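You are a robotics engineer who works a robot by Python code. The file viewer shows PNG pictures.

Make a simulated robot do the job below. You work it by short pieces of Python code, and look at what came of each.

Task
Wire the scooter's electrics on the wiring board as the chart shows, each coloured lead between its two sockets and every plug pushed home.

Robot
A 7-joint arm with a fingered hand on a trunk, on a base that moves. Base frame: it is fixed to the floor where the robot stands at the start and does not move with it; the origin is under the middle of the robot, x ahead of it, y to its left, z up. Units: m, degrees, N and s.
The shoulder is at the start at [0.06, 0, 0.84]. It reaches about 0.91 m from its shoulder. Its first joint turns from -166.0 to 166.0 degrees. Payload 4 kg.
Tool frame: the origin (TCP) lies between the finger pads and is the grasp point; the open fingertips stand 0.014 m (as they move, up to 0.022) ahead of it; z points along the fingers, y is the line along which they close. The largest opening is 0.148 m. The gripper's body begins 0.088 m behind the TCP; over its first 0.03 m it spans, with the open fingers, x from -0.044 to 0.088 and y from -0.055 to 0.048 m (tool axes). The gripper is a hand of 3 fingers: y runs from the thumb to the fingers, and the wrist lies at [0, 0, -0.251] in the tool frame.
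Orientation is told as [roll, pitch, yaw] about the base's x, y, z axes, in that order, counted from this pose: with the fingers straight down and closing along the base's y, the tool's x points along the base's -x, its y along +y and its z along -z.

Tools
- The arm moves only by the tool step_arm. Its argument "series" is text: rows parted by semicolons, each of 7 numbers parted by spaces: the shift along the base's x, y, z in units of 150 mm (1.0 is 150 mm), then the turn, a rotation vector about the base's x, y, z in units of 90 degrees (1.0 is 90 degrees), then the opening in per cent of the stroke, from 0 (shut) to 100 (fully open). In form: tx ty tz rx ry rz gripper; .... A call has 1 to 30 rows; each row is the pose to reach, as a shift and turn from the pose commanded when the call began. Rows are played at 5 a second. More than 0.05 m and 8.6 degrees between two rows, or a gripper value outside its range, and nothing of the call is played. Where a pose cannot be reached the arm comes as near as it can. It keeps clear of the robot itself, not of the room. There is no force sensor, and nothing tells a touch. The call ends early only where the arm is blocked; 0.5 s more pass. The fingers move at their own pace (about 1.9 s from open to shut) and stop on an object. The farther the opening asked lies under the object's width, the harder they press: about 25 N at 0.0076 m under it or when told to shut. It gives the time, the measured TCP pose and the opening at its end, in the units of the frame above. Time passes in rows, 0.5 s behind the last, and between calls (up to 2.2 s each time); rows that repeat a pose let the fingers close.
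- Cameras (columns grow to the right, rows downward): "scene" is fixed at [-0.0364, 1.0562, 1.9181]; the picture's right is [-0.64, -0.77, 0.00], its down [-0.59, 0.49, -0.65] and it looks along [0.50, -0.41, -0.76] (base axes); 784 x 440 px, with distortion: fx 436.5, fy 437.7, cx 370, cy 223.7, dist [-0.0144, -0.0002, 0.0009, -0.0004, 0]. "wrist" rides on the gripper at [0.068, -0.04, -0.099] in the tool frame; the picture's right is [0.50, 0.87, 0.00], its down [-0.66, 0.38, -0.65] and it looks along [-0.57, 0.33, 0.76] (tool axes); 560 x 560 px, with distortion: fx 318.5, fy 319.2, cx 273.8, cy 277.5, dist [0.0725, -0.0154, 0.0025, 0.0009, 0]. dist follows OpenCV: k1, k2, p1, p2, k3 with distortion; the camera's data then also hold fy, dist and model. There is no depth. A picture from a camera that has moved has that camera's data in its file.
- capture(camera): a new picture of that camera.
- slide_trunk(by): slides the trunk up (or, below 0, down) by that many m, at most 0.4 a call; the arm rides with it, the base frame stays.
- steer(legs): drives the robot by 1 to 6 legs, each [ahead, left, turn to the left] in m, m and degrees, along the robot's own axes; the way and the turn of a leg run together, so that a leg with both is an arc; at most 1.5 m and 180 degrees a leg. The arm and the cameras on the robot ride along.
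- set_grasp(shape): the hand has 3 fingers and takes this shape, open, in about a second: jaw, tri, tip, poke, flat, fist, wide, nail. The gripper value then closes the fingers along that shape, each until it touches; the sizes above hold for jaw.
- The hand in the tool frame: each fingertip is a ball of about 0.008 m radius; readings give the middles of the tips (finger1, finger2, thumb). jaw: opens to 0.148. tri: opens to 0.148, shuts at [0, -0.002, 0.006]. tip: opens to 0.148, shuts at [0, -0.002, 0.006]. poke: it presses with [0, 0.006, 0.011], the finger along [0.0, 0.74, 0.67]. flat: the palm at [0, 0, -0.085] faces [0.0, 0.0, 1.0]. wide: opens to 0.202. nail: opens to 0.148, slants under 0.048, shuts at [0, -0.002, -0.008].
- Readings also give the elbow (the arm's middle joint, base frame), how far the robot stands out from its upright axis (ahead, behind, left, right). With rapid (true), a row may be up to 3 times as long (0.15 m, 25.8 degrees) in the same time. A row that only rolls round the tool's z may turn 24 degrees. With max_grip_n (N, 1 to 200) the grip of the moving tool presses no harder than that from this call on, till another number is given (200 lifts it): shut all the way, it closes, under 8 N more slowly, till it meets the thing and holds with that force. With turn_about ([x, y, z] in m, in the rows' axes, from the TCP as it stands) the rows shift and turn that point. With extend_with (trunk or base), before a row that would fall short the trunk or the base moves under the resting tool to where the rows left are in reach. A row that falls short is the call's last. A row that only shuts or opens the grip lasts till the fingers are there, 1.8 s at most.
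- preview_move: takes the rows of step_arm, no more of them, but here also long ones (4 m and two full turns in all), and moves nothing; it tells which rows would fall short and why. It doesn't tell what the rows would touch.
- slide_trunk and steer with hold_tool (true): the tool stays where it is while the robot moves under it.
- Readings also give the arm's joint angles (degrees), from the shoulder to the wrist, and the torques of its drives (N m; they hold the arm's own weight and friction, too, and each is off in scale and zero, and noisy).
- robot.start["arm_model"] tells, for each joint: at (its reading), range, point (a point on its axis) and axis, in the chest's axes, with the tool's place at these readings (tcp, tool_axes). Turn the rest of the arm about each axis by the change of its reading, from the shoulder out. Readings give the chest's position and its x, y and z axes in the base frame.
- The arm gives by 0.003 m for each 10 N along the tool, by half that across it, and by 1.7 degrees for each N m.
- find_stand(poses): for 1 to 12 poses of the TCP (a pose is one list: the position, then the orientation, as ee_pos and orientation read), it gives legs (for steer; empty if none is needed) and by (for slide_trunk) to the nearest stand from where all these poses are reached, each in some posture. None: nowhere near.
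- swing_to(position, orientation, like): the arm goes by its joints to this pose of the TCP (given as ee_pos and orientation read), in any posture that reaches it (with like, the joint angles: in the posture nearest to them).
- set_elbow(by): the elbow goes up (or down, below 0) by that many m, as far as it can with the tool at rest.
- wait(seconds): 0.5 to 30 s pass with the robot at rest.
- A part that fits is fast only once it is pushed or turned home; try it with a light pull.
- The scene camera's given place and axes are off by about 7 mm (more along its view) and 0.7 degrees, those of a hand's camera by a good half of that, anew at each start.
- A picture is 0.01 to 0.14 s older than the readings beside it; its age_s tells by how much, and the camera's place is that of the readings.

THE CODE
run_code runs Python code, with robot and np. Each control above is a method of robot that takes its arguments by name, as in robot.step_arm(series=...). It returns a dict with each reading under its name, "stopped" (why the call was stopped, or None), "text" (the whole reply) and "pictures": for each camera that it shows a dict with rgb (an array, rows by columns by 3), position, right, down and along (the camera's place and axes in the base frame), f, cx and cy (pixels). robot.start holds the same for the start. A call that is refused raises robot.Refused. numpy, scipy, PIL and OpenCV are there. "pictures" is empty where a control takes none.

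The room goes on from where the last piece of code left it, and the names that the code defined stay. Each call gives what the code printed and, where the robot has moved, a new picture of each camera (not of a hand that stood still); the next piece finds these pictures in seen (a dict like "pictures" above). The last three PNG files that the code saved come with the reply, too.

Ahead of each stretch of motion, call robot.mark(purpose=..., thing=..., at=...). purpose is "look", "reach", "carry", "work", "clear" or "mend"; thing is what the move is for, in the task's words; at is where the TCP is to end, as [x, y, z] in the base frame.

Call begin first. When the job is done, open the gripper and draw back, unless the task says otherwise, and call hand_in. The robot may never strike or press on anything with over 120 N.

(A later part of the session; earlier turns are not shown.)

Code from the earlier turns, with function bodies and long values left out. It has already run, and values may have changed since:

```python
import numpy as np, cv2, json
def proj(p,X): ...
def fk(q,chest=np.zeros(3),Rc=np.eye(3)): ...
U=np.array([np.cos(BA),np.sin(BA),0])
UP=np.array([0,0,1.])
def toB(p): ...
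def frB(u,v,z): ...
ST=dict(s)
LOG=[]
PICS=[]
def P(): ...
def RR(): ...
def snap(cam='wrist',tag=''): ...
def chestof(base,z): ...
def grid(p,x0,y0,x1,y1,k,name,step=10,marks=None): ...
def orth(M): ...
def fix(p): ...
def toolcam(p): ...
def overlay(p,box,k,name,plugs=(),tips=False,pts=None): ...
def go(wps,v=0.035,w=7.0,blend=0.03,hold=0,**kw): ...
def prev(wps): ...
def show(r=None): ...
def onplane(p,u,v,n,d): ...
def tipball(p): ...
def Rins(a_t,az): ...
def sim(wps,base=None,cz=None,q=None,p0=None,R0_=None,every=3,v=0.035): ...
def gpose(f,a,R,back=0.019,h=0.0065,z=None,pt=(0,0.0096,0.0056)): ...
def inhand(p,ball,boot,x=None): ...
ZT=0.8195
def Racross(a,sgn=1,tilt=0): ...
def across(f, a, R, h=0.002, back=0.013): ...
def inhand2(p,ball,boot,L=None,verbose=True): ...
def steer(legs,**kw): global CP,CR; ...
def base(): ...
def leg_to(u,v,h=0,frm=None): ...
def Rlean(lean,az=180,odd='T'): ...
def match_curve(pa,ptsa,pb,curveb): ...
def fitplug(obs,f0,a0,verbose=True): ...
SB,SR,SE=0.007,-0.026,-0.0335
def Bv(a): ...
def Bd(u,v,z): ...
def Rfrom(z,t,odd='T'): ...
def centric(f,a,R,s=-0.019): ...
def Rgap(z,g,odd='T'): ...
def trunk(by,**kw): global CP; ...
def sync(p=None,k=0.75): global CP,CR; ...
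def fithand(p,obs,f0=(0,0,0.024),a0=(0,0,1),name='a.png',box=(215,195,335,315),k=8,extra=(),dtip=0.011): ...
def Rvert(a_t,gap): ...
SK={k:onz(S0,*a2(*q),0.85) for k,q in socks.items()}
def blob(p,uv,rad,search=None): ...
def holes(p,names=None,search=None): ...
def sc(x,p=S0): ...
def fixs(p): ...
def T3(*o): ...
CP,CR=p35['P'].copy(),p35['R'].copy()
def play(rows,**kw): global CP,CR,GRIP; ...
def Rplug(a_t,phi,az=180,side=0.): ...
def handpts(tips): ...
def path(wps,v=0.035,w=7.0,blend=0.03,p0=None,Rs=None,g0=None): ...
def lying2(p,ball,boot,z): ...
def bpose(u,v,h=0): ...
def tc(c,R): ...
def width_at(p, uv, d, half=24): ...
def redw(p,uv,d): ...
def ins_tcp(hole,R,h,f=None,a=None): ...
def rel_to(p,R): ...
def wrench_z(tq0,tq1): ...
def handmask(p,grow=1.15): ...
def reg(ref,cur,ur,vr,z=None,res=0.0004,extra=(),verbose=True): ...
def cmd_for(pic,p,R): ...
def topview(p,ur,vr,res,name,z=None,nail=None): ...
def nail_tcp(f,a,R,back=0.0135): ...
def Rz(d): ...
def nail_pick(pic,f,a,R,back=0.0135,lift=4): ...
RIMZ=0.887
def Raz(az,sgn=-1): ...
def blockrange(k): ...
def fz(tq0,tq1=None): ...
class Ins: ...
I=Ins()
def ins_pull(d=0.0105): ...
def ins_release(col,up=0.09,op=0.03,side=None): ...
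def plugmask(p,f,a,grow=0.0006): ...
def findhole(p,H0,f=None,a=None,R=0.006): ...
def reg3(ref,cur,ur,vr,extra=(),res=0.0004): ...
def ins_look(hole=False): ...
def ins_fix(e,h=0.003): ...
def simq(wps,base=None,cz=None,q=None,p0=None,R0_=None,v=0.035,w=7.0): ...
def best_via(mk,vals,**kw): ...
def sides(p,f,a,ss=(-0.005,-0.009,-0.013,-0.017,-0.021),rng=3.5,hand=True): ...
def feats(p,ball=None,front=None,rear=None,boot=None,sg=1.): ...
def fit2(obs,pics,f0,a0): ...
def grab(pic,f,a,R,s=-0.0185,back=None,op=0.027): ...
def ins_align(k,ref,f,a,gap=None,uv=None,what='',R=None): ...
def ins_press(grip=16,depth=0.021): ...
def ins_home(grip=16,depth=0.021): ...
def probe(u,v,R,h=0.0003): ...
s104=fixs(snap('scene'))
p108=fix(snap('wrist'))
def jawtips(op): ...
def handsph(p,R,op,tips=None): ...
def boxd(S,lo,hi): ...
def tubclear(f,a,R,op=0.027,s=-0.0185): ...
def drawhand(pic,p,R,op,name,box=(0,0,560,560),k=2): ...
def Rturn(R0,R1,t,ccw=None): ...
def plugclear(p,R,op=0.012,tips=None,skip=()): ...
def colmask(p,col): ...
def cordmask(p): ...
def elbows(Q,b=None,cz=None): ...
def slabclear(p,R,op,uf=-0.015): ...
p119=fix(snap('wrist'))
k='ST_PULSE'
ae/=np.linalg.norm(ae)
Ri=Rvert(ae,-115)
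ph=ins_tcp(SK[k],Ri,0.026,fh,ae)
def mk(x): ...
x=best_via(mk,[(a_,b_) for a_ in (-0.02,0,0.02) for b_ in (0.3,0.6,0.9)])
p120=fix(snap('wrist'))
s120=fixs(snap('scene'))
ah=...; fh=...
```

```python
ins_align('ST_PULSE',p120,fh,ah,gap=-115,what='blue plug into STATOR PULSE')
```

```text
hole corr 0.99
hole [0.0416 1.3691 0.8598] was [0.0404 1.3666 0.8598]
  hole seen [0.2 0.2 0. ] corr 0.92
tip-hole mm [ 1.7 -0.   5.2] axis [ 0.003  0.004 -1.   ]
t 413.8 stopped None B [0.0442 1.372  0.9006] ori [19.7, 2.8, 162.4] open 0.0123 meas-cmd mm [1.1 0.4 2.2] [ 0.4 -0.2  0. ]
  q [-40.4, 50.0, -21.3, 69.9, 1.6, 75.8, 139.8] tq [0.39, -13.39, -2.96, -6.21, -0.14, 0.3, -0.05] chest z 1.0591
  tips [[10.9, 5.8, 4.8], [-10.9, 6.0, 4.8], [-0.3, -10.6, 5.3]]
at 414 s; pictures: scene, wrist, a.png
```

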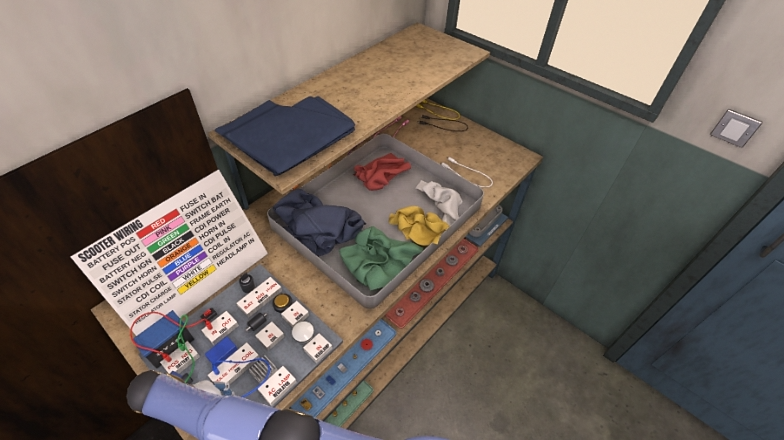

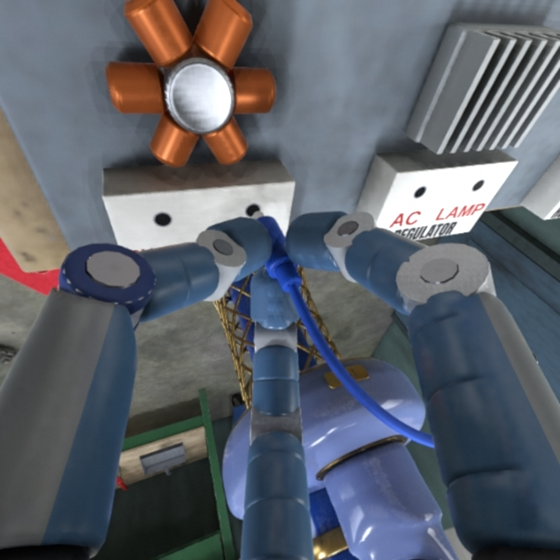

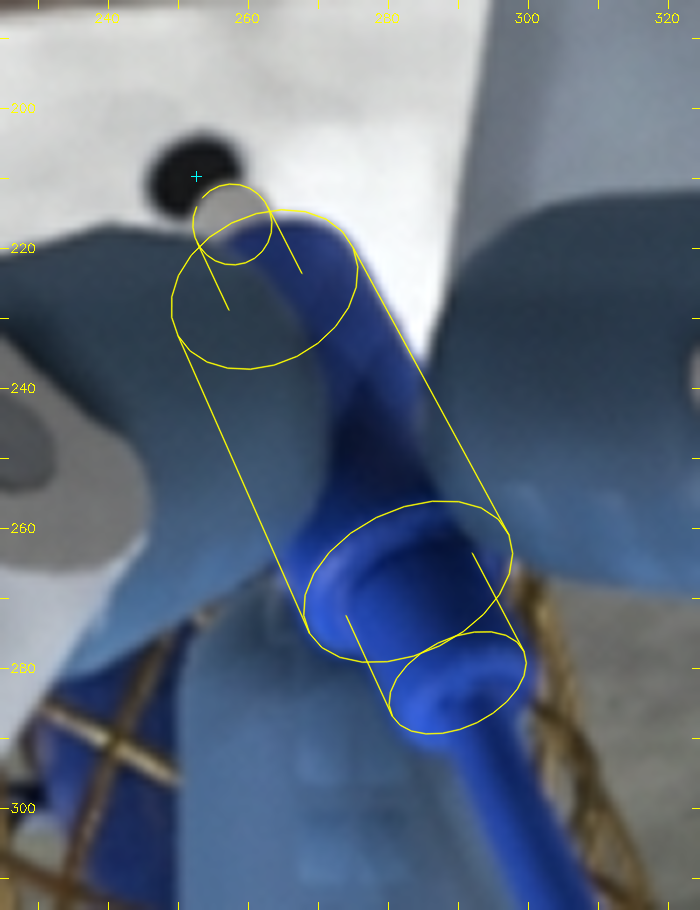

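```python
ins_press()
```

```text
reg [-0.1  0.6  0. ] score 0.88 TCP [0.0413 1.3713 0.8915]
tip-hole mm [-1.6 -0.8 -3.8] axis [-0.002 -0.002 -1.   ]
half in, F 2.2 shift [0.1 0.1 0. ]
t 416.7 stopped None B [0.0412 1.3736 0.8795] ori [20.3, 2.7, 162.3] open 0.0121 meas-cmd mm [-0.7  0.6  7.4] [-0.1  0.1 -0.1]
  q [-40.5, 52.0, -21.1, 70.1, 1.9, 74.2, 140.2] tq [1.1, -6.84, -0.95, -1.56, 0.34, -1.55, -0.02] chest z 1.0605
  tips [[11.1, 6.6, 3.8], [-9.8, 7.1, 4.4], [0.3, -8.2, 2.7]]
  reg [-0.4 -0.5  0.5] score 0.83 TCP [0.042  1.3725 0.8808]
tip-hole mm [ -0.9   0.3 -14.5] axis [-0.001 -0.004 -1.   ]
pressed, F 14.7
at 417 s; pictures: scene, wrist, b.png, a.png
```

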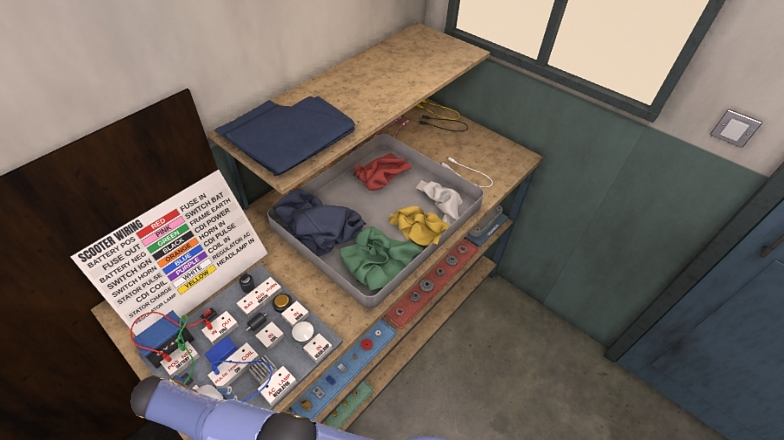

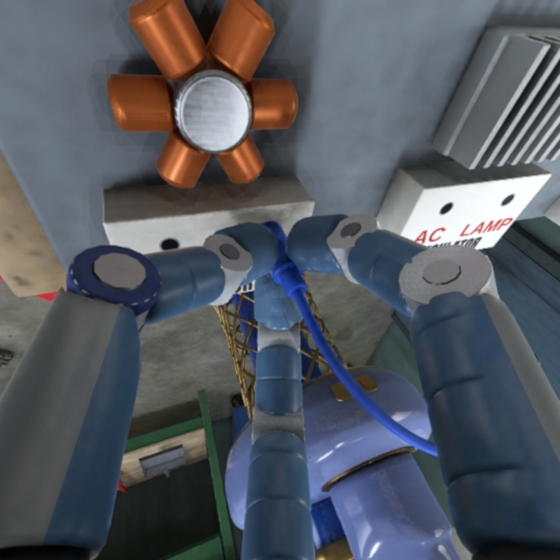

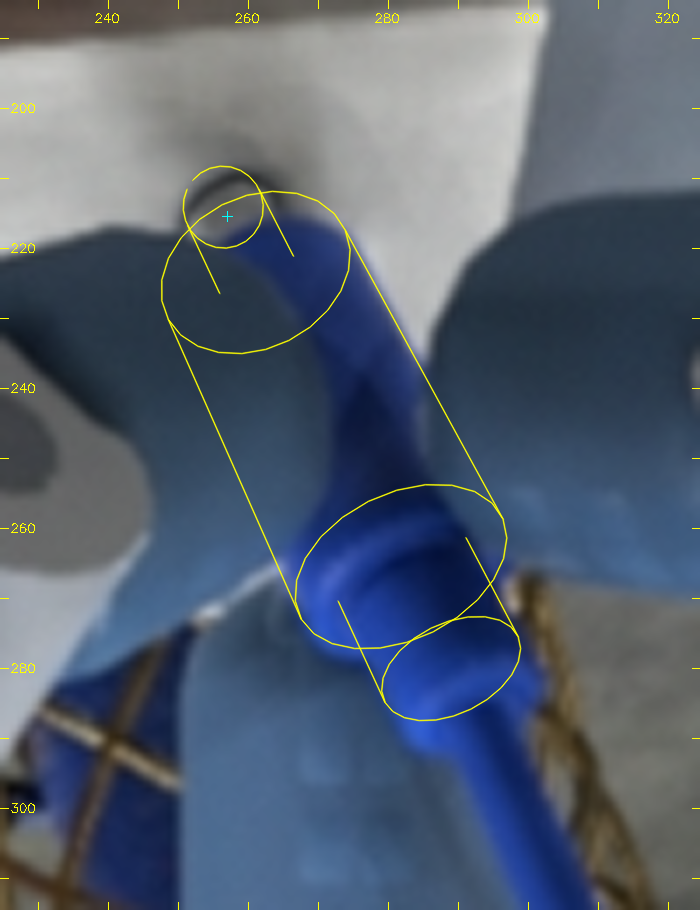

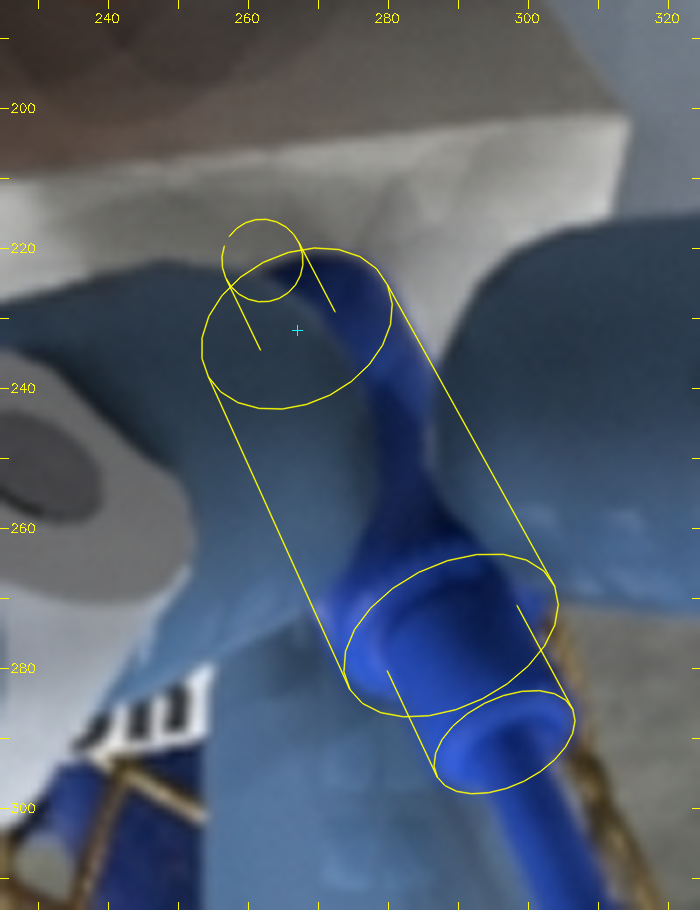

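```python
def pull_release(col,up=0.085,**kw):
    ins_pull();F=fz(I.tq0);dz=(I.qq['P']-I.qp['P'])[2]
    print('rise mm',round(dz*1e3,1))
    if F<-1.2 and dz<0.0032:
        ins_release(col,up=up,**kw);p=fix(snap('wrist'));c=proj(p,I.H+0.015*UP)[0].astype(int)
        overlay(p,(c[0]-60,c[1]-60,c[0]+60,c[1]+60),6,'a.png',plugs=[(I.H,-UP)]);return p
    print('NOT RELEASED')
p121=pull_release('blue')
s121=fixs(snap('scene'));grid(s121,160,320,320,440,6,'b.png')
```

```text
t 417.6 stopped None B [0.0415 1.3723 0.8827] ori [20.2, 2.6, 162.5] open 0.0113 meas-cmd mm [-0.   0.4  0.1] [-0.   0.2  0.1]
  q [-40.5, 51.4, -21.2, 70.5, 1.9, 74.4, 140.0] tq [1.08, -14.64, -4.38, -6.84, -0.51, -0.02, 0.01] chest z 1.0594
  tips [[11.3, 6.3, 4.9], [-11.1, 6.0, 4.6], [-0.1, -8.7, 3.8]]
  reg [-0.2 -0.2  0.3] score 0.8 TCP [0.0425 1.3718 0.8837]
tip-hole mm [ -0.5  -0.3 -11.5] axis [-0.003 -0.001 -1.   ]
pull, F -3.0
rise mm 3.0
t 419.9 stopped None B [0.0505 1.3991 0.9626] ori [20.2, 2.6, 162.4] open 0.0299 meas-cmd mm [ 0.7 -1.   1.5] [-0.   0.2  0. ]
  q [-40.7, 50.6, -21.6, 57.0, 1.8, 88.6, 140.3] tq [0.63, -13.44, -2.31, -6.68, -0.14, 0.38, -0.03] chest z 1.0597
  tips [[20.0, 12.3, 6.5], [-20.5, 11.0, 5.8], [0.0, -22.8, 6.7]]
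at 420 s; pictures: scene, wrist, c.png, a.png, b.png
```

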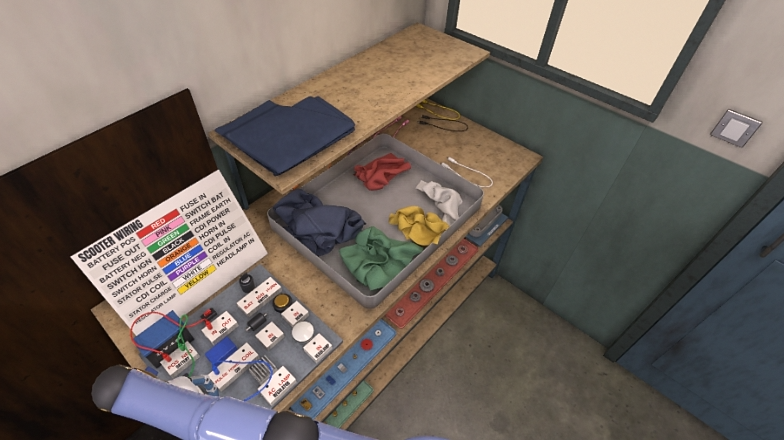

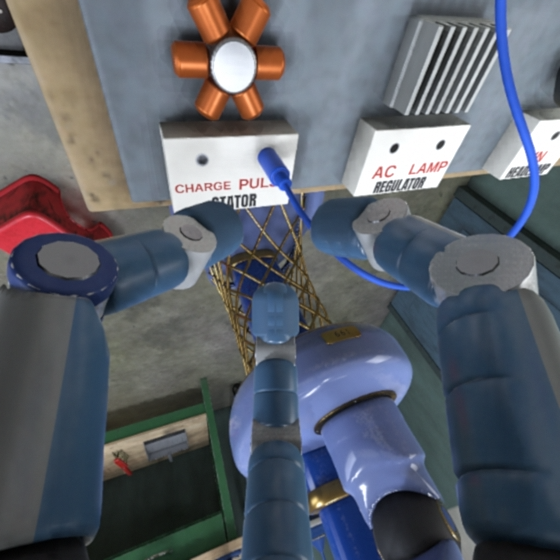

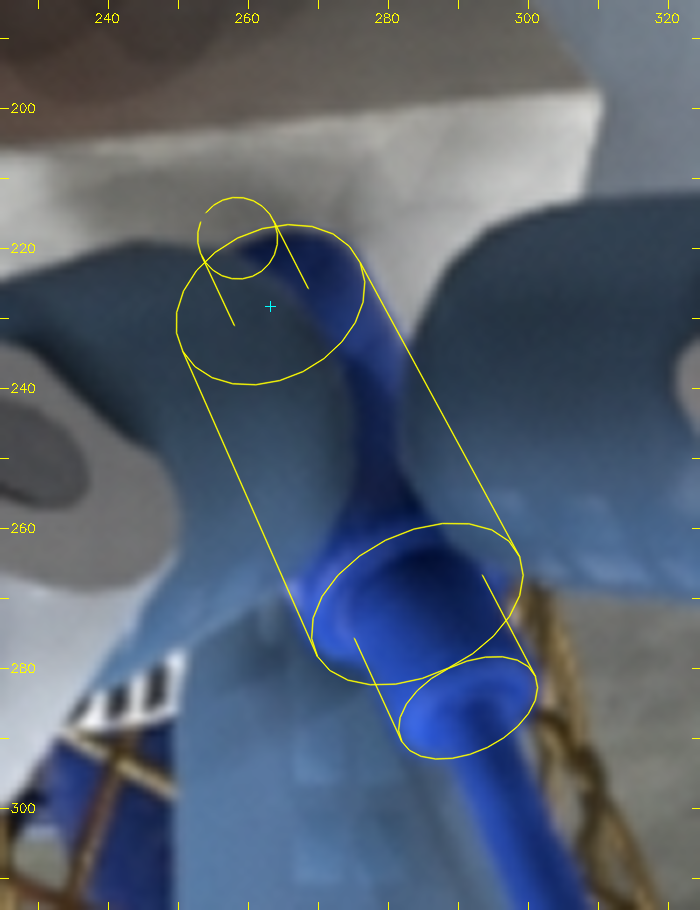

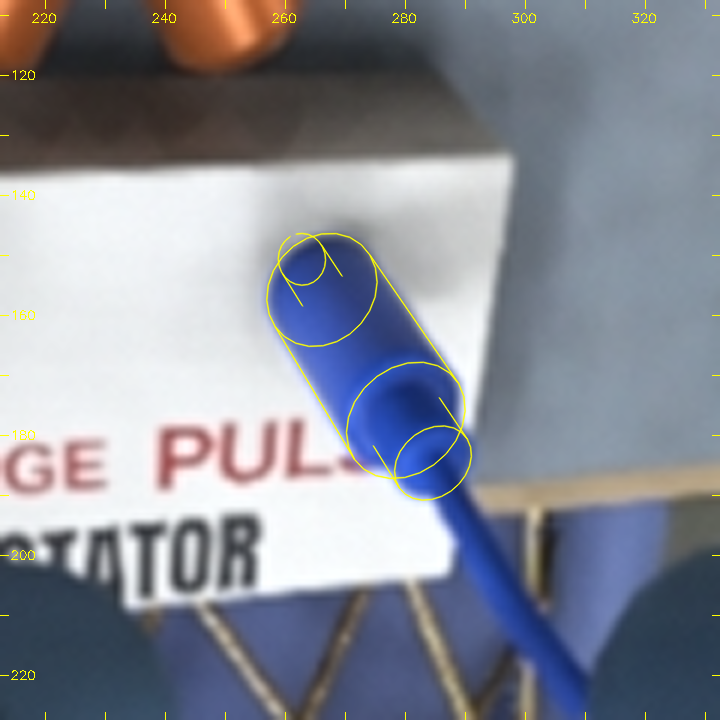

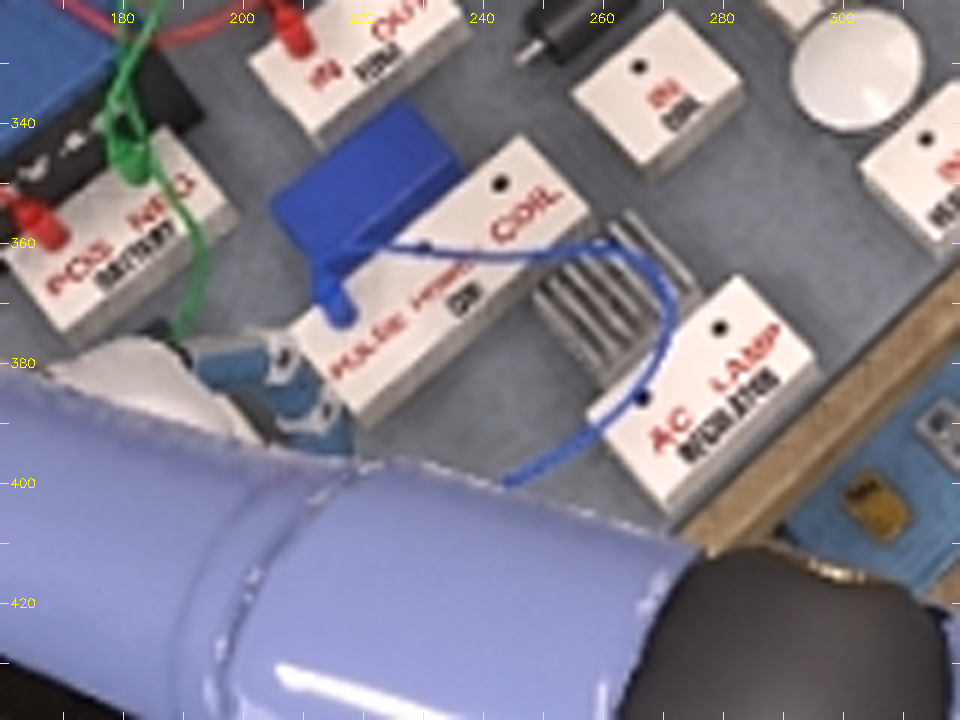

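```python
cs=[(216,362),(222,360.5),(230,361),(243,362),(252,361),(260,360),(266,362),(270,367),(271,373),(269,381),(263,388),(254,394),(244,400)]
for r in match_curve(p121,[(500,5),(503,50),(512,95),(527,140),(535,180),(528,212),(514,234),(402,287),(370,277),(340,258)],s121,cs): print(r[0].round(3),round(r[1]*1e3,1))
print(base())
```

```text
[0.122 1.291 0.905] 0.1
[0.108 1.282 0.909] 0.0
[0.09  1.26  0.909] 0.0
[0.074 1.252 0.925] 0.1
[0.061 1.251 0.94 ] 0.0
[0.045 1.248 0.947] 0.1
[0.033 1.25  0.95 ] 0.3
[0.008 1.316 0.953] 0.2
[0.015 1.335 0.947] 0.3
[0.018 1.34  0.932] 6.4
[-0.4916  1.1634  1.5   ]
at 420 s; pictures: none, as the robot has not moved
```

```python
so=np.array([l['stands out'] for l in LOG if 'stands out' in l]);print(so.min(0),robot.start.get('stands out'))
print(sorted(so[:,0])[:5])
bs=np.array([toB([*l['robot x, y, heading'][:2],0])[:2] for l in LOG if 'robot x, y, heading' in l]);print(bs.max(0),bs.min(0))
# which wrist pictures saw behind the tub
out=[]
for i,p in enumerate(PICS):
    if p['cam']!='wrist': continue
    c=toB(p['position']);vis=[]
    for X in ((0.55,0.3,ZT),(0.55,0.45,ZT),(0.55,0.7,ZT),(0.55,0.9,ZT)):
        Xw=frB(*X);d=(Xw-p['position'])@p['along'];q=proj(p,Xw)[0]
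        t=(0.475-c[0])/(X[0]-c[0]);zr=c[2]+t*(X[2]-c[2]);vr=c[1]+t*(X[1]-c[1]);t2=(0.31-c[0])/(X[0]-c[0]);zs=c[2]+t2*(X[2]-c[2]);vs=c[1]+t2*(X[1]-c[1])
        vis.append(int(d>0.1 and 0<q[0]<560 and 0<q[1]<560 and (zr>RIMZ or not 0.37<vr<0.945) and (zs<1.1 or vs>0.957)))
    if sum(vis[1:]): out.append((i,c.round(2).tolist(),vis))
print(out)
```

```text
[0.352 0.299 0.32  0.288] [0.352, 0.285, 0.32, 0.271]
[np.float64(0.352), np.float64(0.38), np.float64(0.381), np.float64(0.387), np.float64(0.388)]
[-0.3359  1.242 ] [-0.504   0.3614]
[(45, [0.07, 1.18, 1.38], [0, 0, 0, 1]), (63, [0.24, 1.33, 1.02], [0, 0, 0, 1]), (102, [-0.1, 1.38, 0.97], [0, 0, 0, 1]), (104, [-0.14, 1.37, 0.9], [0, 0, 0, 1]), (105, [-0.11, 1.37, 0.87], [0, 0, 0, 1]), (106, [-0.14, 1.37, 0.86], [0, 0, 0, 1]), (107, [-0.13, 1.37, 0.86], [0, 0, 0, 1]), (108, [-0.11, 1.36, 0.86], [0, 0, 0, 1]), (109, [-0.11, 1.37, 0.86], [0, 0, 0, 1]), (110, [-0.1, 1.38, 0.98], [0, 0, 0, 1]), (111, [0.18, 1.47, 0.99], [0, 0, 0, 1]), (113, [0.18, 1.47, 0.96], [0, 0, 0, 1]), (114, [0.19, 1.47, 0.96], [0, 0, 0, 1]), (115, [0.19, 1.47, 0.96], [0, 0, 0, 1]), (116, [0.18, 1.47, 0.95], [0, 0, 0, 1]), (117, [0.18, 1.47, 0.94], [0, 0, 0, 1]), (118, [0.19, 1.47, 0.95], [0, 0, 0, 1]), (119, [0.13, 1.47, 1.04], [0, 0, 0, 1]), (144, [-0.16, 1.43, 0.85], [0, 0, 0, 1]), (146, [-0.13, 1.45, 0.79], [0, 0, 0, 1]), (147, [-0.11, 1.45, 0.77], [0, 0, 0, 1]), (148, [-0.1, 1.42, 1.03], [0, 0, 0, 1]), (149, [0.19, 1.43, 1.0], [0, 0, 0, 1]), (151, [0.19, 1.43, 0.98], [0, 0, 0, 1]), (152, [0.2, 1.43, 0.97], [0, 0, 0, 1]), (153, [0.2, 1.43, 0.96], [0, 0, 0, 1]), (154, [0.2, 1.43, 0.96], [0, 0, 0, 1]), (155, [0.2, 1.43, 0.96], [0, 0, 0, 1]), (156, [0.2, 1.43, 0.96], [0, 0, 0, 1]), (157, [0.16, 1.43, 1.05], [0, 0, 0, 1]), (188, [-0.15, 1.37, 0.83],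 [0, 0, 0, 1]), (190, [-0.12, 1.34, 0.78], [0, 0, 0, 1]), (191, [-0.1, 1.34, 0.76], [0, 0, 0, 1]), (192, [-0.1, 1.34, 0.76], [0, 0, 0, 1])]
at 420 s; pictures: none, as the robot has not moved
```

```python
s=fixs(s104);grid(s,270,90,440,210,7,'a.png')
topview(p108,(0.25,0.62),(0.0,0.5),0.0006,'b.png',z=ZT+0.004)
topview(s,(0.25,0.62),(0.0,1.1),0.001,'c.png',z=ZT+0.004)
```

```text
at 420 s; pictures: a.png, b.png, c.png
```

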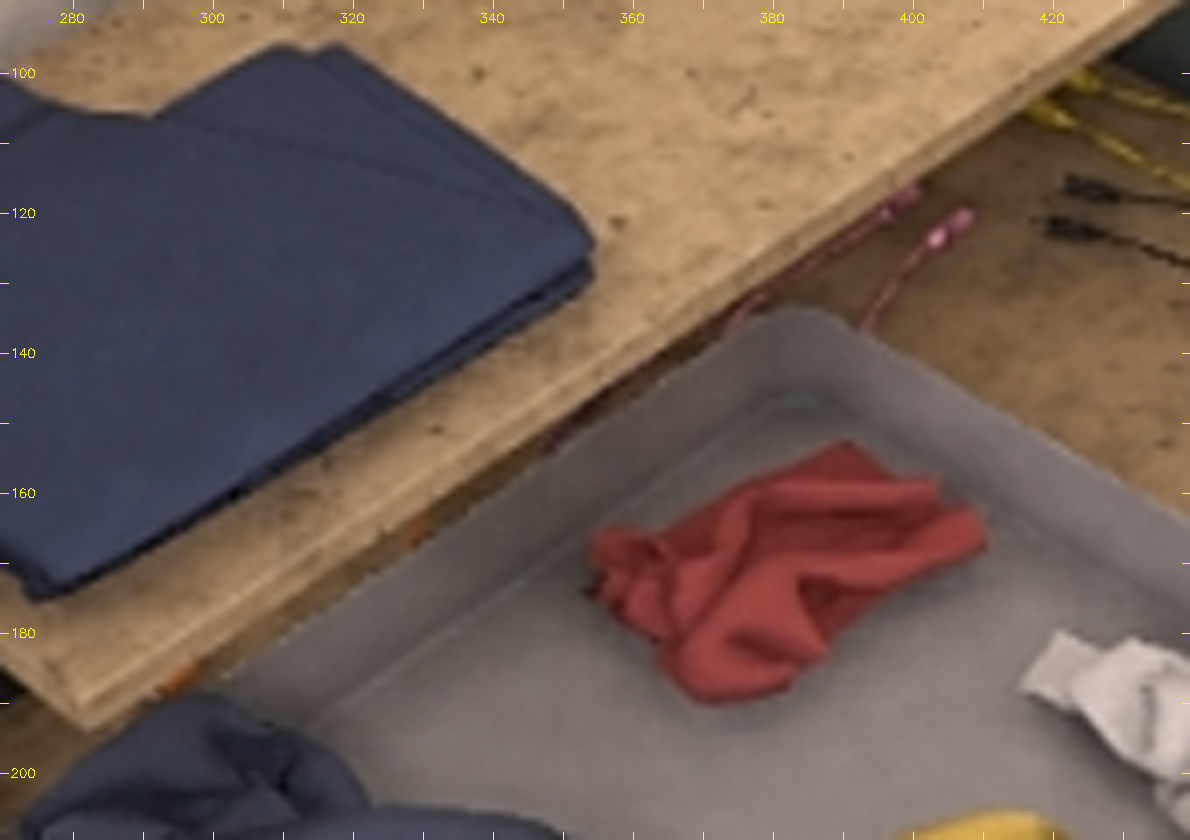

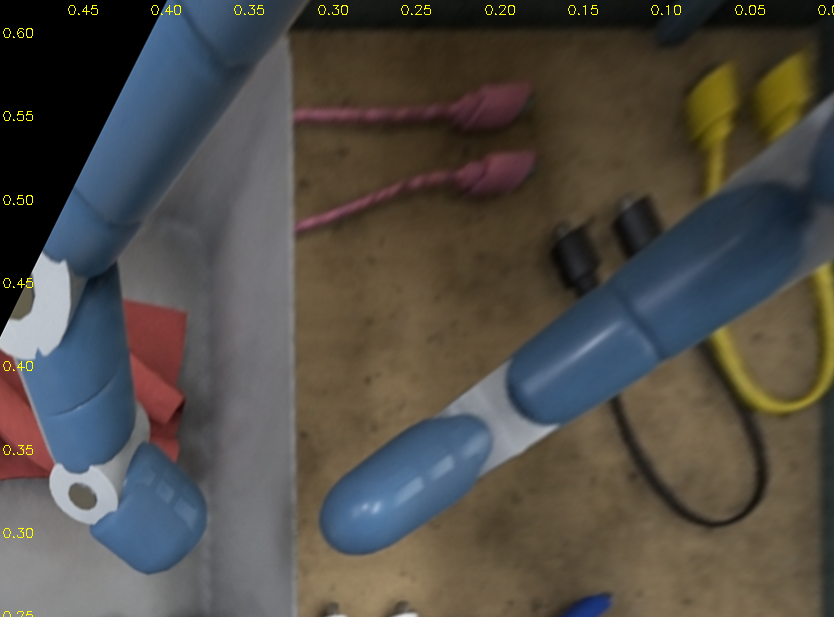

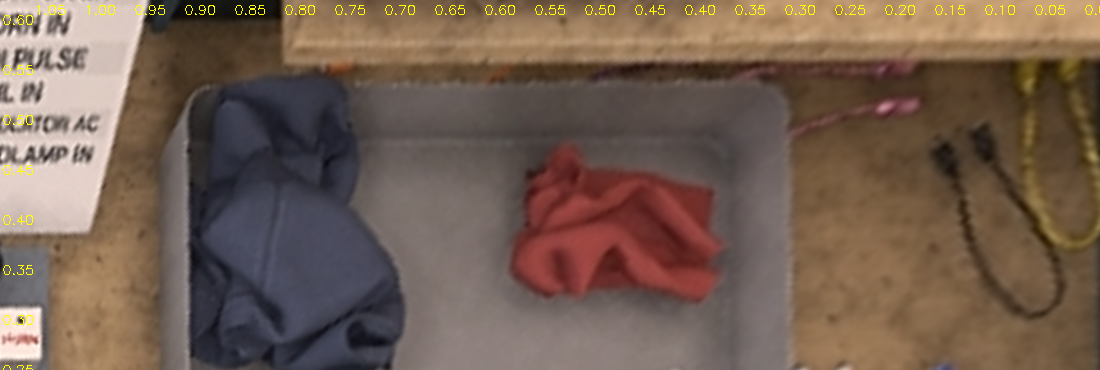

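```python
BOX={'shelf':((0.31,0,1.10),(0.62,0.957,1.12)),'tubR':((0.03,0.370,0.8),(0.465,0.374,RIMZ)),'tubB':((0.472,0.385,0.8),(0.477,0.935,RIMZ)),'tubF':((0.017,0.385,0.8),(0.021,0.935,RIMZ)),'tubL':((0.03,0.943,0.8),(0.465,0.947,RIMZ)),
 'bench':((-0.008,0,ZT-0.035),(0.6,1.5,ZT)),'wallR':((-1,-0.1,0),(1,-0.003,2)),'wallB':((0.61,-1,0),(0.7,2,2))}
def armsph(q,ch,Rc):
    x,Rx,pts,axs=fk(q,ch,Rc);o=[]
    for a_,b_,r in ((pts[1],pts[3],0.055),(pts[3],pts[5],0.048)):
        for t in np.linspace(0,1,9): o.append(np.r_[toB(a_+(b_-a_)*t),r,4])
    return np.array(o)
def check(wps,op=0.0,b=None,cz=None,q=None,p0=None,R0_=None,tips=None,verbose=True,v=0.035):
    ch,Rc=chestof(ST['robot x, y, heading'] if b is None else b,ST['chest position'][2] if cz is None else cz)
    Q,e=simq(wps,base=b,cz=cz,q=q,p0=p0,R0_=R0_,v=v);rows=path(wps,v=v,p0=CP if p0 is None else p0,Rs=CR if R0_ is None else R0_);m={k:(9,0,0) for k in BOX}
    for i,((p,R,g),q_) in enumerate(zip(rows,Q[1:])):
        S=np.r_[handsph(p,R,op,tips),armsph(q_,ch,Rc)]
        for k,bx in BOX.items():
            d=boxd(S,*bx);j=d.argmin()
            if d[j]<m[k][0]: m[k]=(d[j],i,int(S[j,4]))
    if verbose: print('rows',len(rows),'ik err',round(e,4),'q end',Q[-1].round(0),'travel',round(np.abs(np.diff(Q,axis=0)).sum()),'max|q|',np.abs(Q).max(0).round(0),'min q4',Q[:,3].min().round(0),'\n  clear mm',{k:(round(x[0]*1e3),x[1],x[2]) for k,x in m.items() if x[0]<0.06})
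    return Q,e,m
def Rrake(lean,az=180,top='F1'):
    """hand leaning toward bench azimuth az, one finger on top, a gap on the low side"""
    H=Rz(az)@U;z=-np.sin(np.radians(lean))*H-np.cos(np.radians(lean))*UP
    return Rfrom(z,-H,top)
R1=Rrake(35);p1=frB(-0.04,1.28,1.05)
Q,e,m=check([(frB(0.02,1.39,1.02),Rturn(CR,R1,0.25),None),(p1,R1,None)])
b0=base();bb=bpose(-0.352,0.35,0);D=Rz(-b0[2]);p1b=frB(-0.352,0.35,0)+D@(p1-frB(b0[0],b0[1],0));R1b=D@R1;print(toB(p1b))
R2=Rrake(56);R3=Rrake(46)
w=[(frB(0.22,0.30,0.93),Rrake(50),None),(frB(0.36,0.27,0.885),R2,None),(frB(0.485,0.29,0.872),R2,None),(frB(0.512,0.30,0.848),Rrake(49),None),(frB(0.512,0.30,0.835),R3,None)]
Q2,e,m=check(w,b=bb,q=Q[-1],p0=p1b,R0_=R1b)
w2=[(frB(0.40,0.27,0.835),Rrake(44),None),(frB(0.27,0.18,0.835),Rrake(25),None),(frB(0.11,0.13,0.835),Rrake(8),None)]
Q3,e,m=check(w2,b=bb,q=Q2[-1],p0=w[-1][0],R0_=R3)
```

```text
rows 12 ik err 0.0 q end [-51. -11. -25. 132. -40.  32. 116.] travel 276 max|q| [ 53.  51.  25. 132.  40.  89. 140.] min q4 57.0 
  clear mm {}
[0.1025 0.4547 1.05  ]
rows 18 ik err 0.0002 q end [ 21.  76.  42.  51. -71.  23.  93.] travel 938 max|q| [ 66.  76.  73. 138. 148.  34. 172.] min q4 51.0 
  clear mm {'shelf': (29, 16, 4), 'tubR': (18, 17, 2), 'tubB': (32, 17, 3), 'bench': (-1, 17, 2)}
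rows 15 ik err 0.0002 q end [   2.   38.  -37.  112. -134.  -37.  172.] travel 415 max|q| [ 24.  76.  42. 112. 134.  37. 172.] min q4 51.0 
  clear mm {'shelf': (32, 0, 4), 'tubR': (21, 0, 2), 'tubB': (35, 0, 3), 'bench': (-1, 6, 2)}
at 420 s; pictures: none, as the robot has not moved
```

```python
def after_steer(p,R,u,v,h=0):
    b0=base();D=Rz(h-b0[2]);return frB(u,v,0)+D@(p-frB(b0[0],b0[1],0)),D@R,bpose(u,v,h)
res=[]
for l1 in (5,15):
 for v1 in (1.12,1.25):
  R1=Rrake(l1);p1=frB(-0.02,v1,1.05);wa=[(frB(0.02,1.38,1.02),Rturn(CR,R1,0.25),None),(p1,R1,None)];Qa,ea=simq(wa)
  for bv in (0.32,0.40):
   p1b,R1b,bb=after_steer(p1,R1,-0.352,bv)
   for la,lb in ((15,32),(22,38)):
    for az in (170,185,195):
     w=[(frB(0.22,0.29,0.93),Rrake(la,az),None),(frB(0.35,0.28,0.865),Rrake(lb,az),None),(frB(0.47,0.295,0.849),Rrake(46,az),None),(frB(0.512,0.30,0.847),Rrake(47,az),None),(frB(0.512,0.30,0.836),Rrake(46,az),None)]
     Q,e,m=check(w,b=bb,q=Qa[-1],p0=p1b,R0_=R1b,verbose=False)
     res.append((round(np.abs(np.diff(Q,axis=0)).sum()+np.abs(np.diff(Qa,axis=0)).sum()),l1,v1,bv,la,az,Q[-1].round(0).tolist(),round(e,3),round(m['shelf'][0]*1e3),round(m['tubR'][0]*1e3)))
for r in sorted(res)[:12]: print(r)
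```

```text
(476, 5, 1.25, 0.32, 15, 170, [-10.0, 71.0, -21.0, 50.0, 20.0, 16.0, 64.0], np.float64(0.0), 22, 12)
(499, 5, 1.25, 0.32, 22, 170, [-10.0, 71.0, -21.0, 50.0, 19.0, 16.0, 65.0], np.float64(0.0), 22, 12)
(500, 5, 1.12, 0.32, 15, 170, [-10.0, 72.0, -23.0, 50.0, 23.0, 16.0, 62.0], np.float64(0.0), 22, 12)
(522, 15, 1.25, 0.32, 15, 170, [-10.0, 72.0, -23.0, 50.0, 24.0, 16.0, 62.0], np.float64(0.0), 22, 12)
(528, 5, 1.25, 0.4, 15, 170, [-1.0, 72.0, -17.0, 48.0, 29.0, 16.0, 47.0], np.float64(0.0), 22, 12)
(530, 5, 1.12, 0.32, 22, 170, [-10.0, 72.0, -22.0, 50.0, 22.0, 16.0, 62.0], np.float64(0.0), 22, 12)
(534, 5, 1.12, 0.4, 15, 170, [-1.0, 72.0, -19.0, 48.0, 32.0, 17.0, 46.0], np.float64(0.0), 22, 12)
(541, 15, 1.25, 0.32, 22, 170, [-10.0, 72.0, -23.0, 50.0, 23.0, 16.0, 62.0], np.float64(0.0), 22, 12)
(547, 5, 1.25, 0.32, 15, 185, [2.0, 70.0, -3.0, 51.0, 29.0, 15.0, 28.0], np.float64(0.0), 22, 22)
(547, 15, 1.12, 0.32, 15, 170, [-11.0, 72.0, -25.0, 50.0, 28.0, 16.0, 59.0], np.float64(0.0), 22, 12)
(560, 5, 1.12, 0.32, 15, 185, [2.0, 70.0, -4.0, 51.0, 32.0, 16.0, 26.0], np.float64(0.0), 22, 22)
(571, 15, 1.12, 0.32, 22, 170, [-11.0, 72.0, -25.0, 50.0, 28.0, 16.0, 59.0], np.float64(0.0), 22, 12)
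at 420 s; pictures: none, as the robot has not moved
```

```python
R1=Rrake(5);p1=frB(-0.02,1.25,1.05)
robot.mark(purpose='reach',thing='pink lead (under the shelf)',at=list(map(float,frB(0.512,0.30,0.836))))
go([(frB(0.03,1.385,1.02),Rturn(CR,R1,0.25),None),(p1,R1,0.)],v=0.035)
steer([leg_to(-0.36,0.33,0)]);print(base());show()
s122=fixs(snap('scene'))
```

```text
[-0.385   0.3375 -1.6   ]
t 427.4 stopped None B [0.093  0.4026 1.0507] ori [2.5, 4.3, -146.5] open 0.0001 meas-cmd mm [-3.2 -0.5 -0. ] [-0.   0.   0.1]
  q [-25.6, 8.6, -16.5, 103.6, 1.7, 63.2, 70.0] tq [0.27, -7.34, -0.32, -7.12, 0.0, -0.17, 0.0] chest z 1.0603
  tips [[6.2, 3.7, 5.8], [-5.2, 2.9, 7.0], [0.3, -5.0, 5.8]]
at 427 s; pictures: scene, wrist
```

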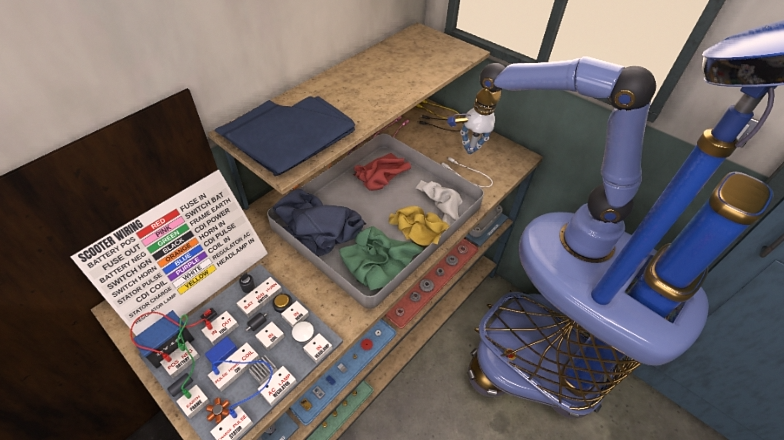

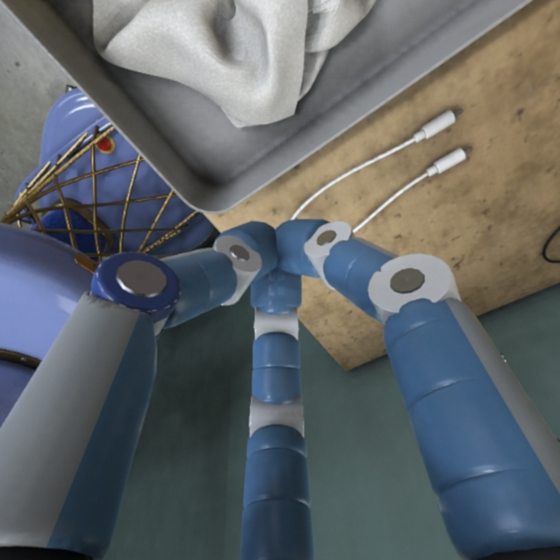

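```python
az=176
w=[(frB(0.22,0.29,0.93),Rrake(17,az),None),(frB(0.35,0.28,0.868),Rrake(34,az),None),(frB(0.44,0.29,0.854),Rrake(45,az),None)]
w_=[(frB(0.512,0.30,0.848),Rrake(47,az),None),(frB(0.512,0.30,0.836),Rrake(46,az),None)]
Q,e,m=check(w+w_);print(Q[::2].round(0))
if e<0.002 and m['shelf'][0]>0.015:
    go(w,v=0.028,blend=0.03,hold=2);show();p123=fix(snap('wrist'));s123=fixs(snap('scene'))
    topview(p123,(0.40,0.63),(0.1,0.5),0.0005,'a.png',z=ZT+0.003)
```

```text
rows 18 ik err 0.0001 q end [ -4.  82. -18.  26.  22.  27.  55.] travel 337 max|q| [ 26.  82.  18. 104.  23.  63.  70.] min q4 26.0 
  clear mm {'shelf': (27, 15, 4), 'tubR': (16, 16, 2), 'tubB': (30, 17, 2), 'bench': (0, 17, 2)}
[[-26.   9. -16. 104.   2.  63.  70.]
 [-24.  12. -17. 103.   3.  59.  67.]
 [-19.  18. -18. 103.   6.  49.  60.]
 [-13.  25. -17. 101.  11.  41.  53.]
 [ -8.  32. -15.  97.  15.  33.  47.]
 [ -5.  40. -11.  91.  19.  23.  44.]
 [ -2.  49.  -8.  83.  21.  14.  42.]
 [ -2.  58.  -7.  70.  22.  10.  43.]
 [ -4.  71. -13.  46.  23.  18.  49.]
 [ -4.  82. -18.  26.  22.  27.  55.]]
t 431.5 stopped None B [0.4374 0.2909 0.8542] ori [26.6, 37.6, -138.4] open 0.0001 meas-cmd mm [-2.6  0.6  0.2] [-0.1  0.1 -0.1]
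  q [-1.3, 58.8, -5.9, 69.7, 22.4, 7.3, 41.7] tq [0.6, -14.97, -0.47, -6.79, 0.03, -1.1, -0.02] chest z 1.0603
  tips [[6.2, 3.7, 5.8], [-5.2, 2.9, 7.0], [0.3, -5.0, 5.8]]
at 432 s; pictures: scene, wrist, a.png
```

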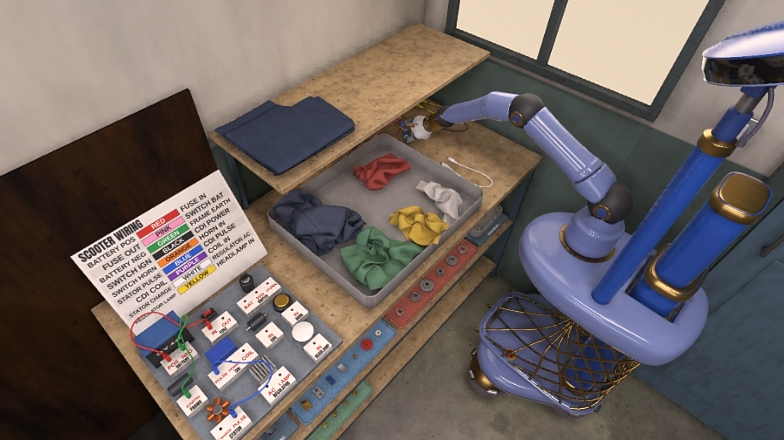

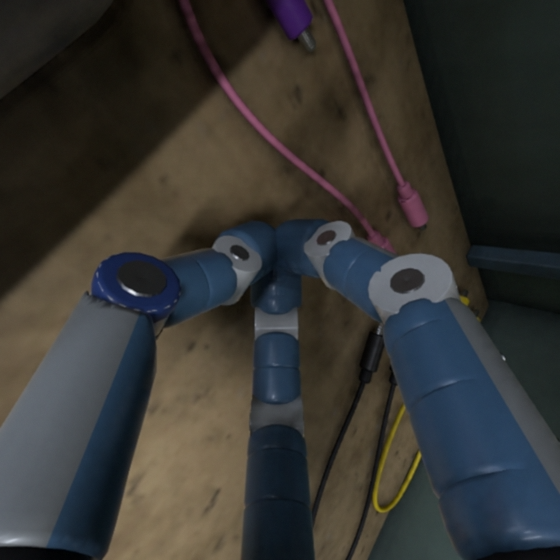

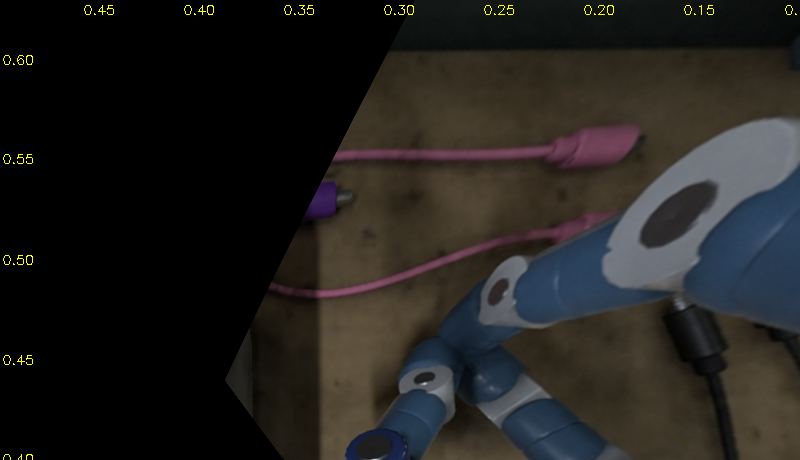

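```python
sync(p123)
R3=Rrake(46,az);pa=probe(0.514,0.298,R3,-0.001)
w=[(pa+0.013*UP-0.012*U,Rrake(47,az),None),(pa+0.004*UP,R3,None),(pa,R3,None)]
check(w)
go(w,v=0.018,blend=0.004,hold=1);show();p124=fix(snap('wrist'))
print('low tips z',(np.array(ST['fingertips'])@RR().T+P())[:,2]-0.008-ZT)
```

```text
rows 5 ik err 0.0001 q end [ -4.  81. -17.  30.  23.  25.  54.] travel 108 max|q| [ 4. 81. 17. 70. 24. 25. 54.] min q4 30.0 
  clear mm {'shelf': (28, 1, 3), 'tubR': (17, 3, 2), 'tubB': (29, 4, 3), 'bench': (-2, 4, 2)}
t 433.2 stopped None B [0.507  0.2983 0.8358] ori [27.5, 38.8, -137.6] open 0.0001 meas-cmd mm [-2.1 -0.5  2.2] [ 0.1 -0.3  0.2]
  q [-3.3, 77.7, -14.8, 35.5, 23.0, 21.9, 50.8] tq [0.42, -14.03, -0.79, -5.61, 0.14, -0.44, -0.02] chest z 1.0605
  tips [[6.2, 3.7, 5.8], [-5.2, 2.9, 7.0], [0.3, -5.0, 5.8]]
low tips z [0.0095 0.0012 0.0027]
at 433 s; pictures: scene, wrist
```

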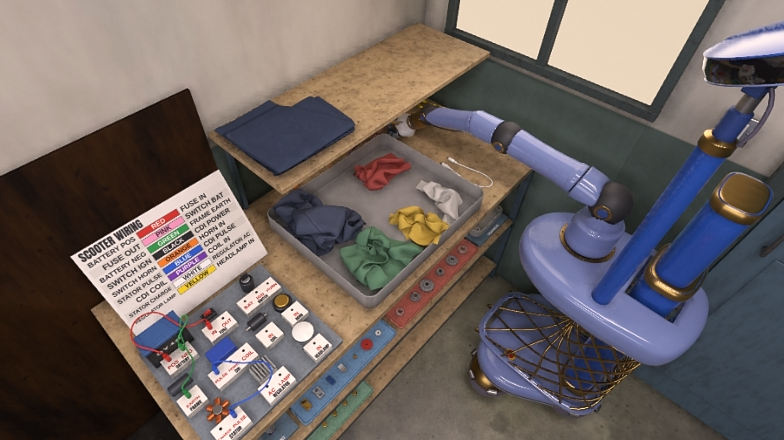

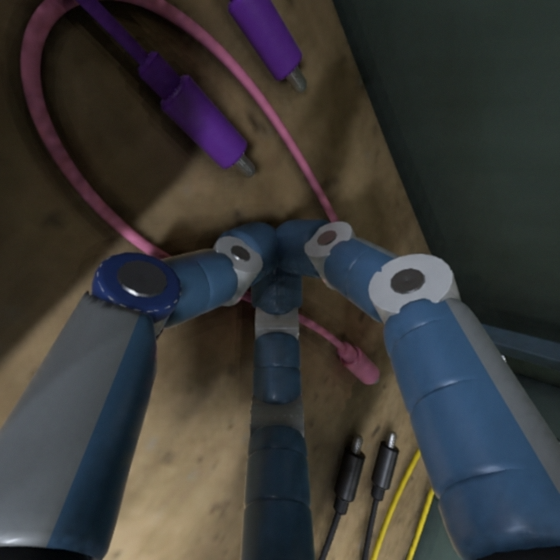

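```python
im=np.clip((p124['rgb']/255.)**0.6*255,0,255).astype(np.uint8)
grid(im,0,0,200,130,6,'a.png');pp=dict(p124);pp['rgb']=im;topview(pp,(0.44,0.62),(0.15,0.45),0.0003,'b.png',z=ZT+0.003)
```

```text
at 433 s; pictures: a.png, b.png
```

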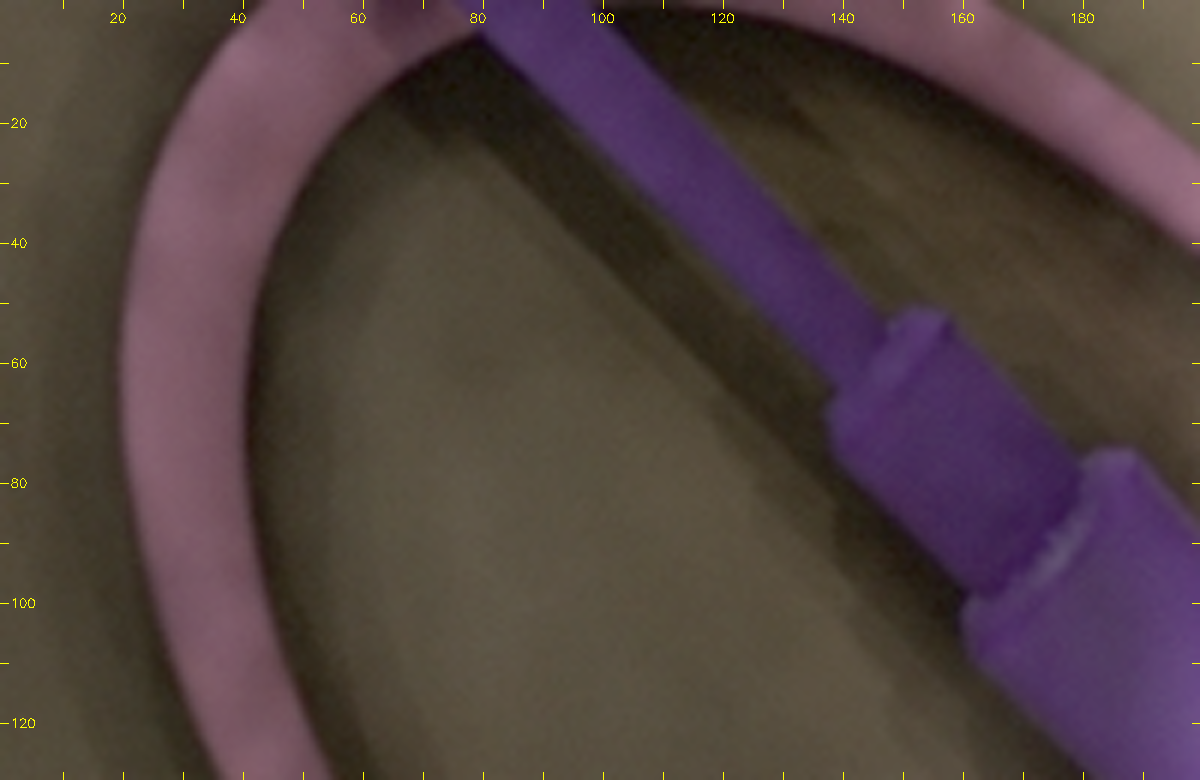

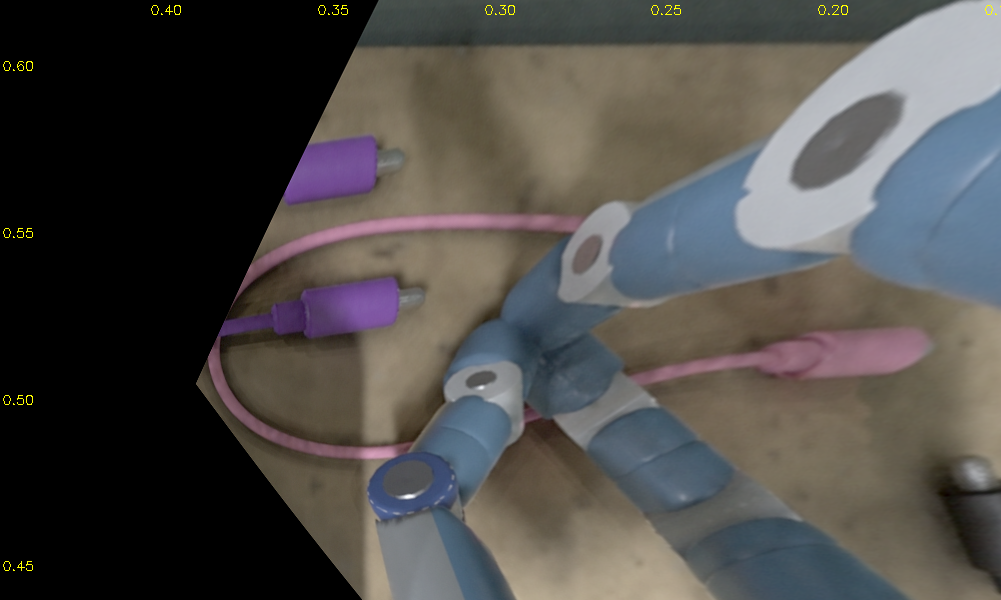

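```python
robot.mark(purpose='work',thing='pink lead (rake out from under the shelf)',at=list(map(float,frB(0.11,0.14,0.835))))
w=[(probe(0.46,0.303,Rrake(45,az),-0.0015),Rrake(45,az),None),(probe(0.39,0.285,Rrake(39,az),-0.0015),Rrake(39,az),None)]
check(w)
go(w,v=0.018,blend=0.01,hold=1);show();p125=fix(snap('wrist'));s125=fixs(snap('scene'));grid(s125,360,80,480,170,8,'a.png')
print('low tips z',(np.array(ST['fingertips'])@RR().T+P())[:,2]-0.008-ZT)
```

```text
rows 6 ik err 0.0002 q end [-0. 55. -5. 79. 22.  8. 40.] travel 109 max|q| [ 4. 78. 15. 79. 23. 22. 51.] min q4 36.0 
  clear mm {'shelf': (37, 0, 4), 'tubR': (14, 1, 2), 'tubB': (31, 0, 3), 'bench': (-2, 2, 2)}
t 435.6 stopped None B [0.3853 0.2845 0.8371] ori [22.2, 33.5, -140.9] open 0.0001 meas-cmd mm [-0.2 -1.1  3.7] [ 0.2 -0.5  0. ]
  q [1.2, 53.7, -3.0, 80.9, 22.1, 6.5, 39.2] tq [1.4, -10.64, -0.95, -2.72, -0.02, 0.54, -0.02] chest z 1.0604
  tips [[6.2, 3.7, 5.8], [-5.8, 3.7, 7.2], [0.3, -5.0, 5.8]]
low tips z [0.0097 0.002  0.0037]
at 436 s; pictures: scene, wrist, a.png
```

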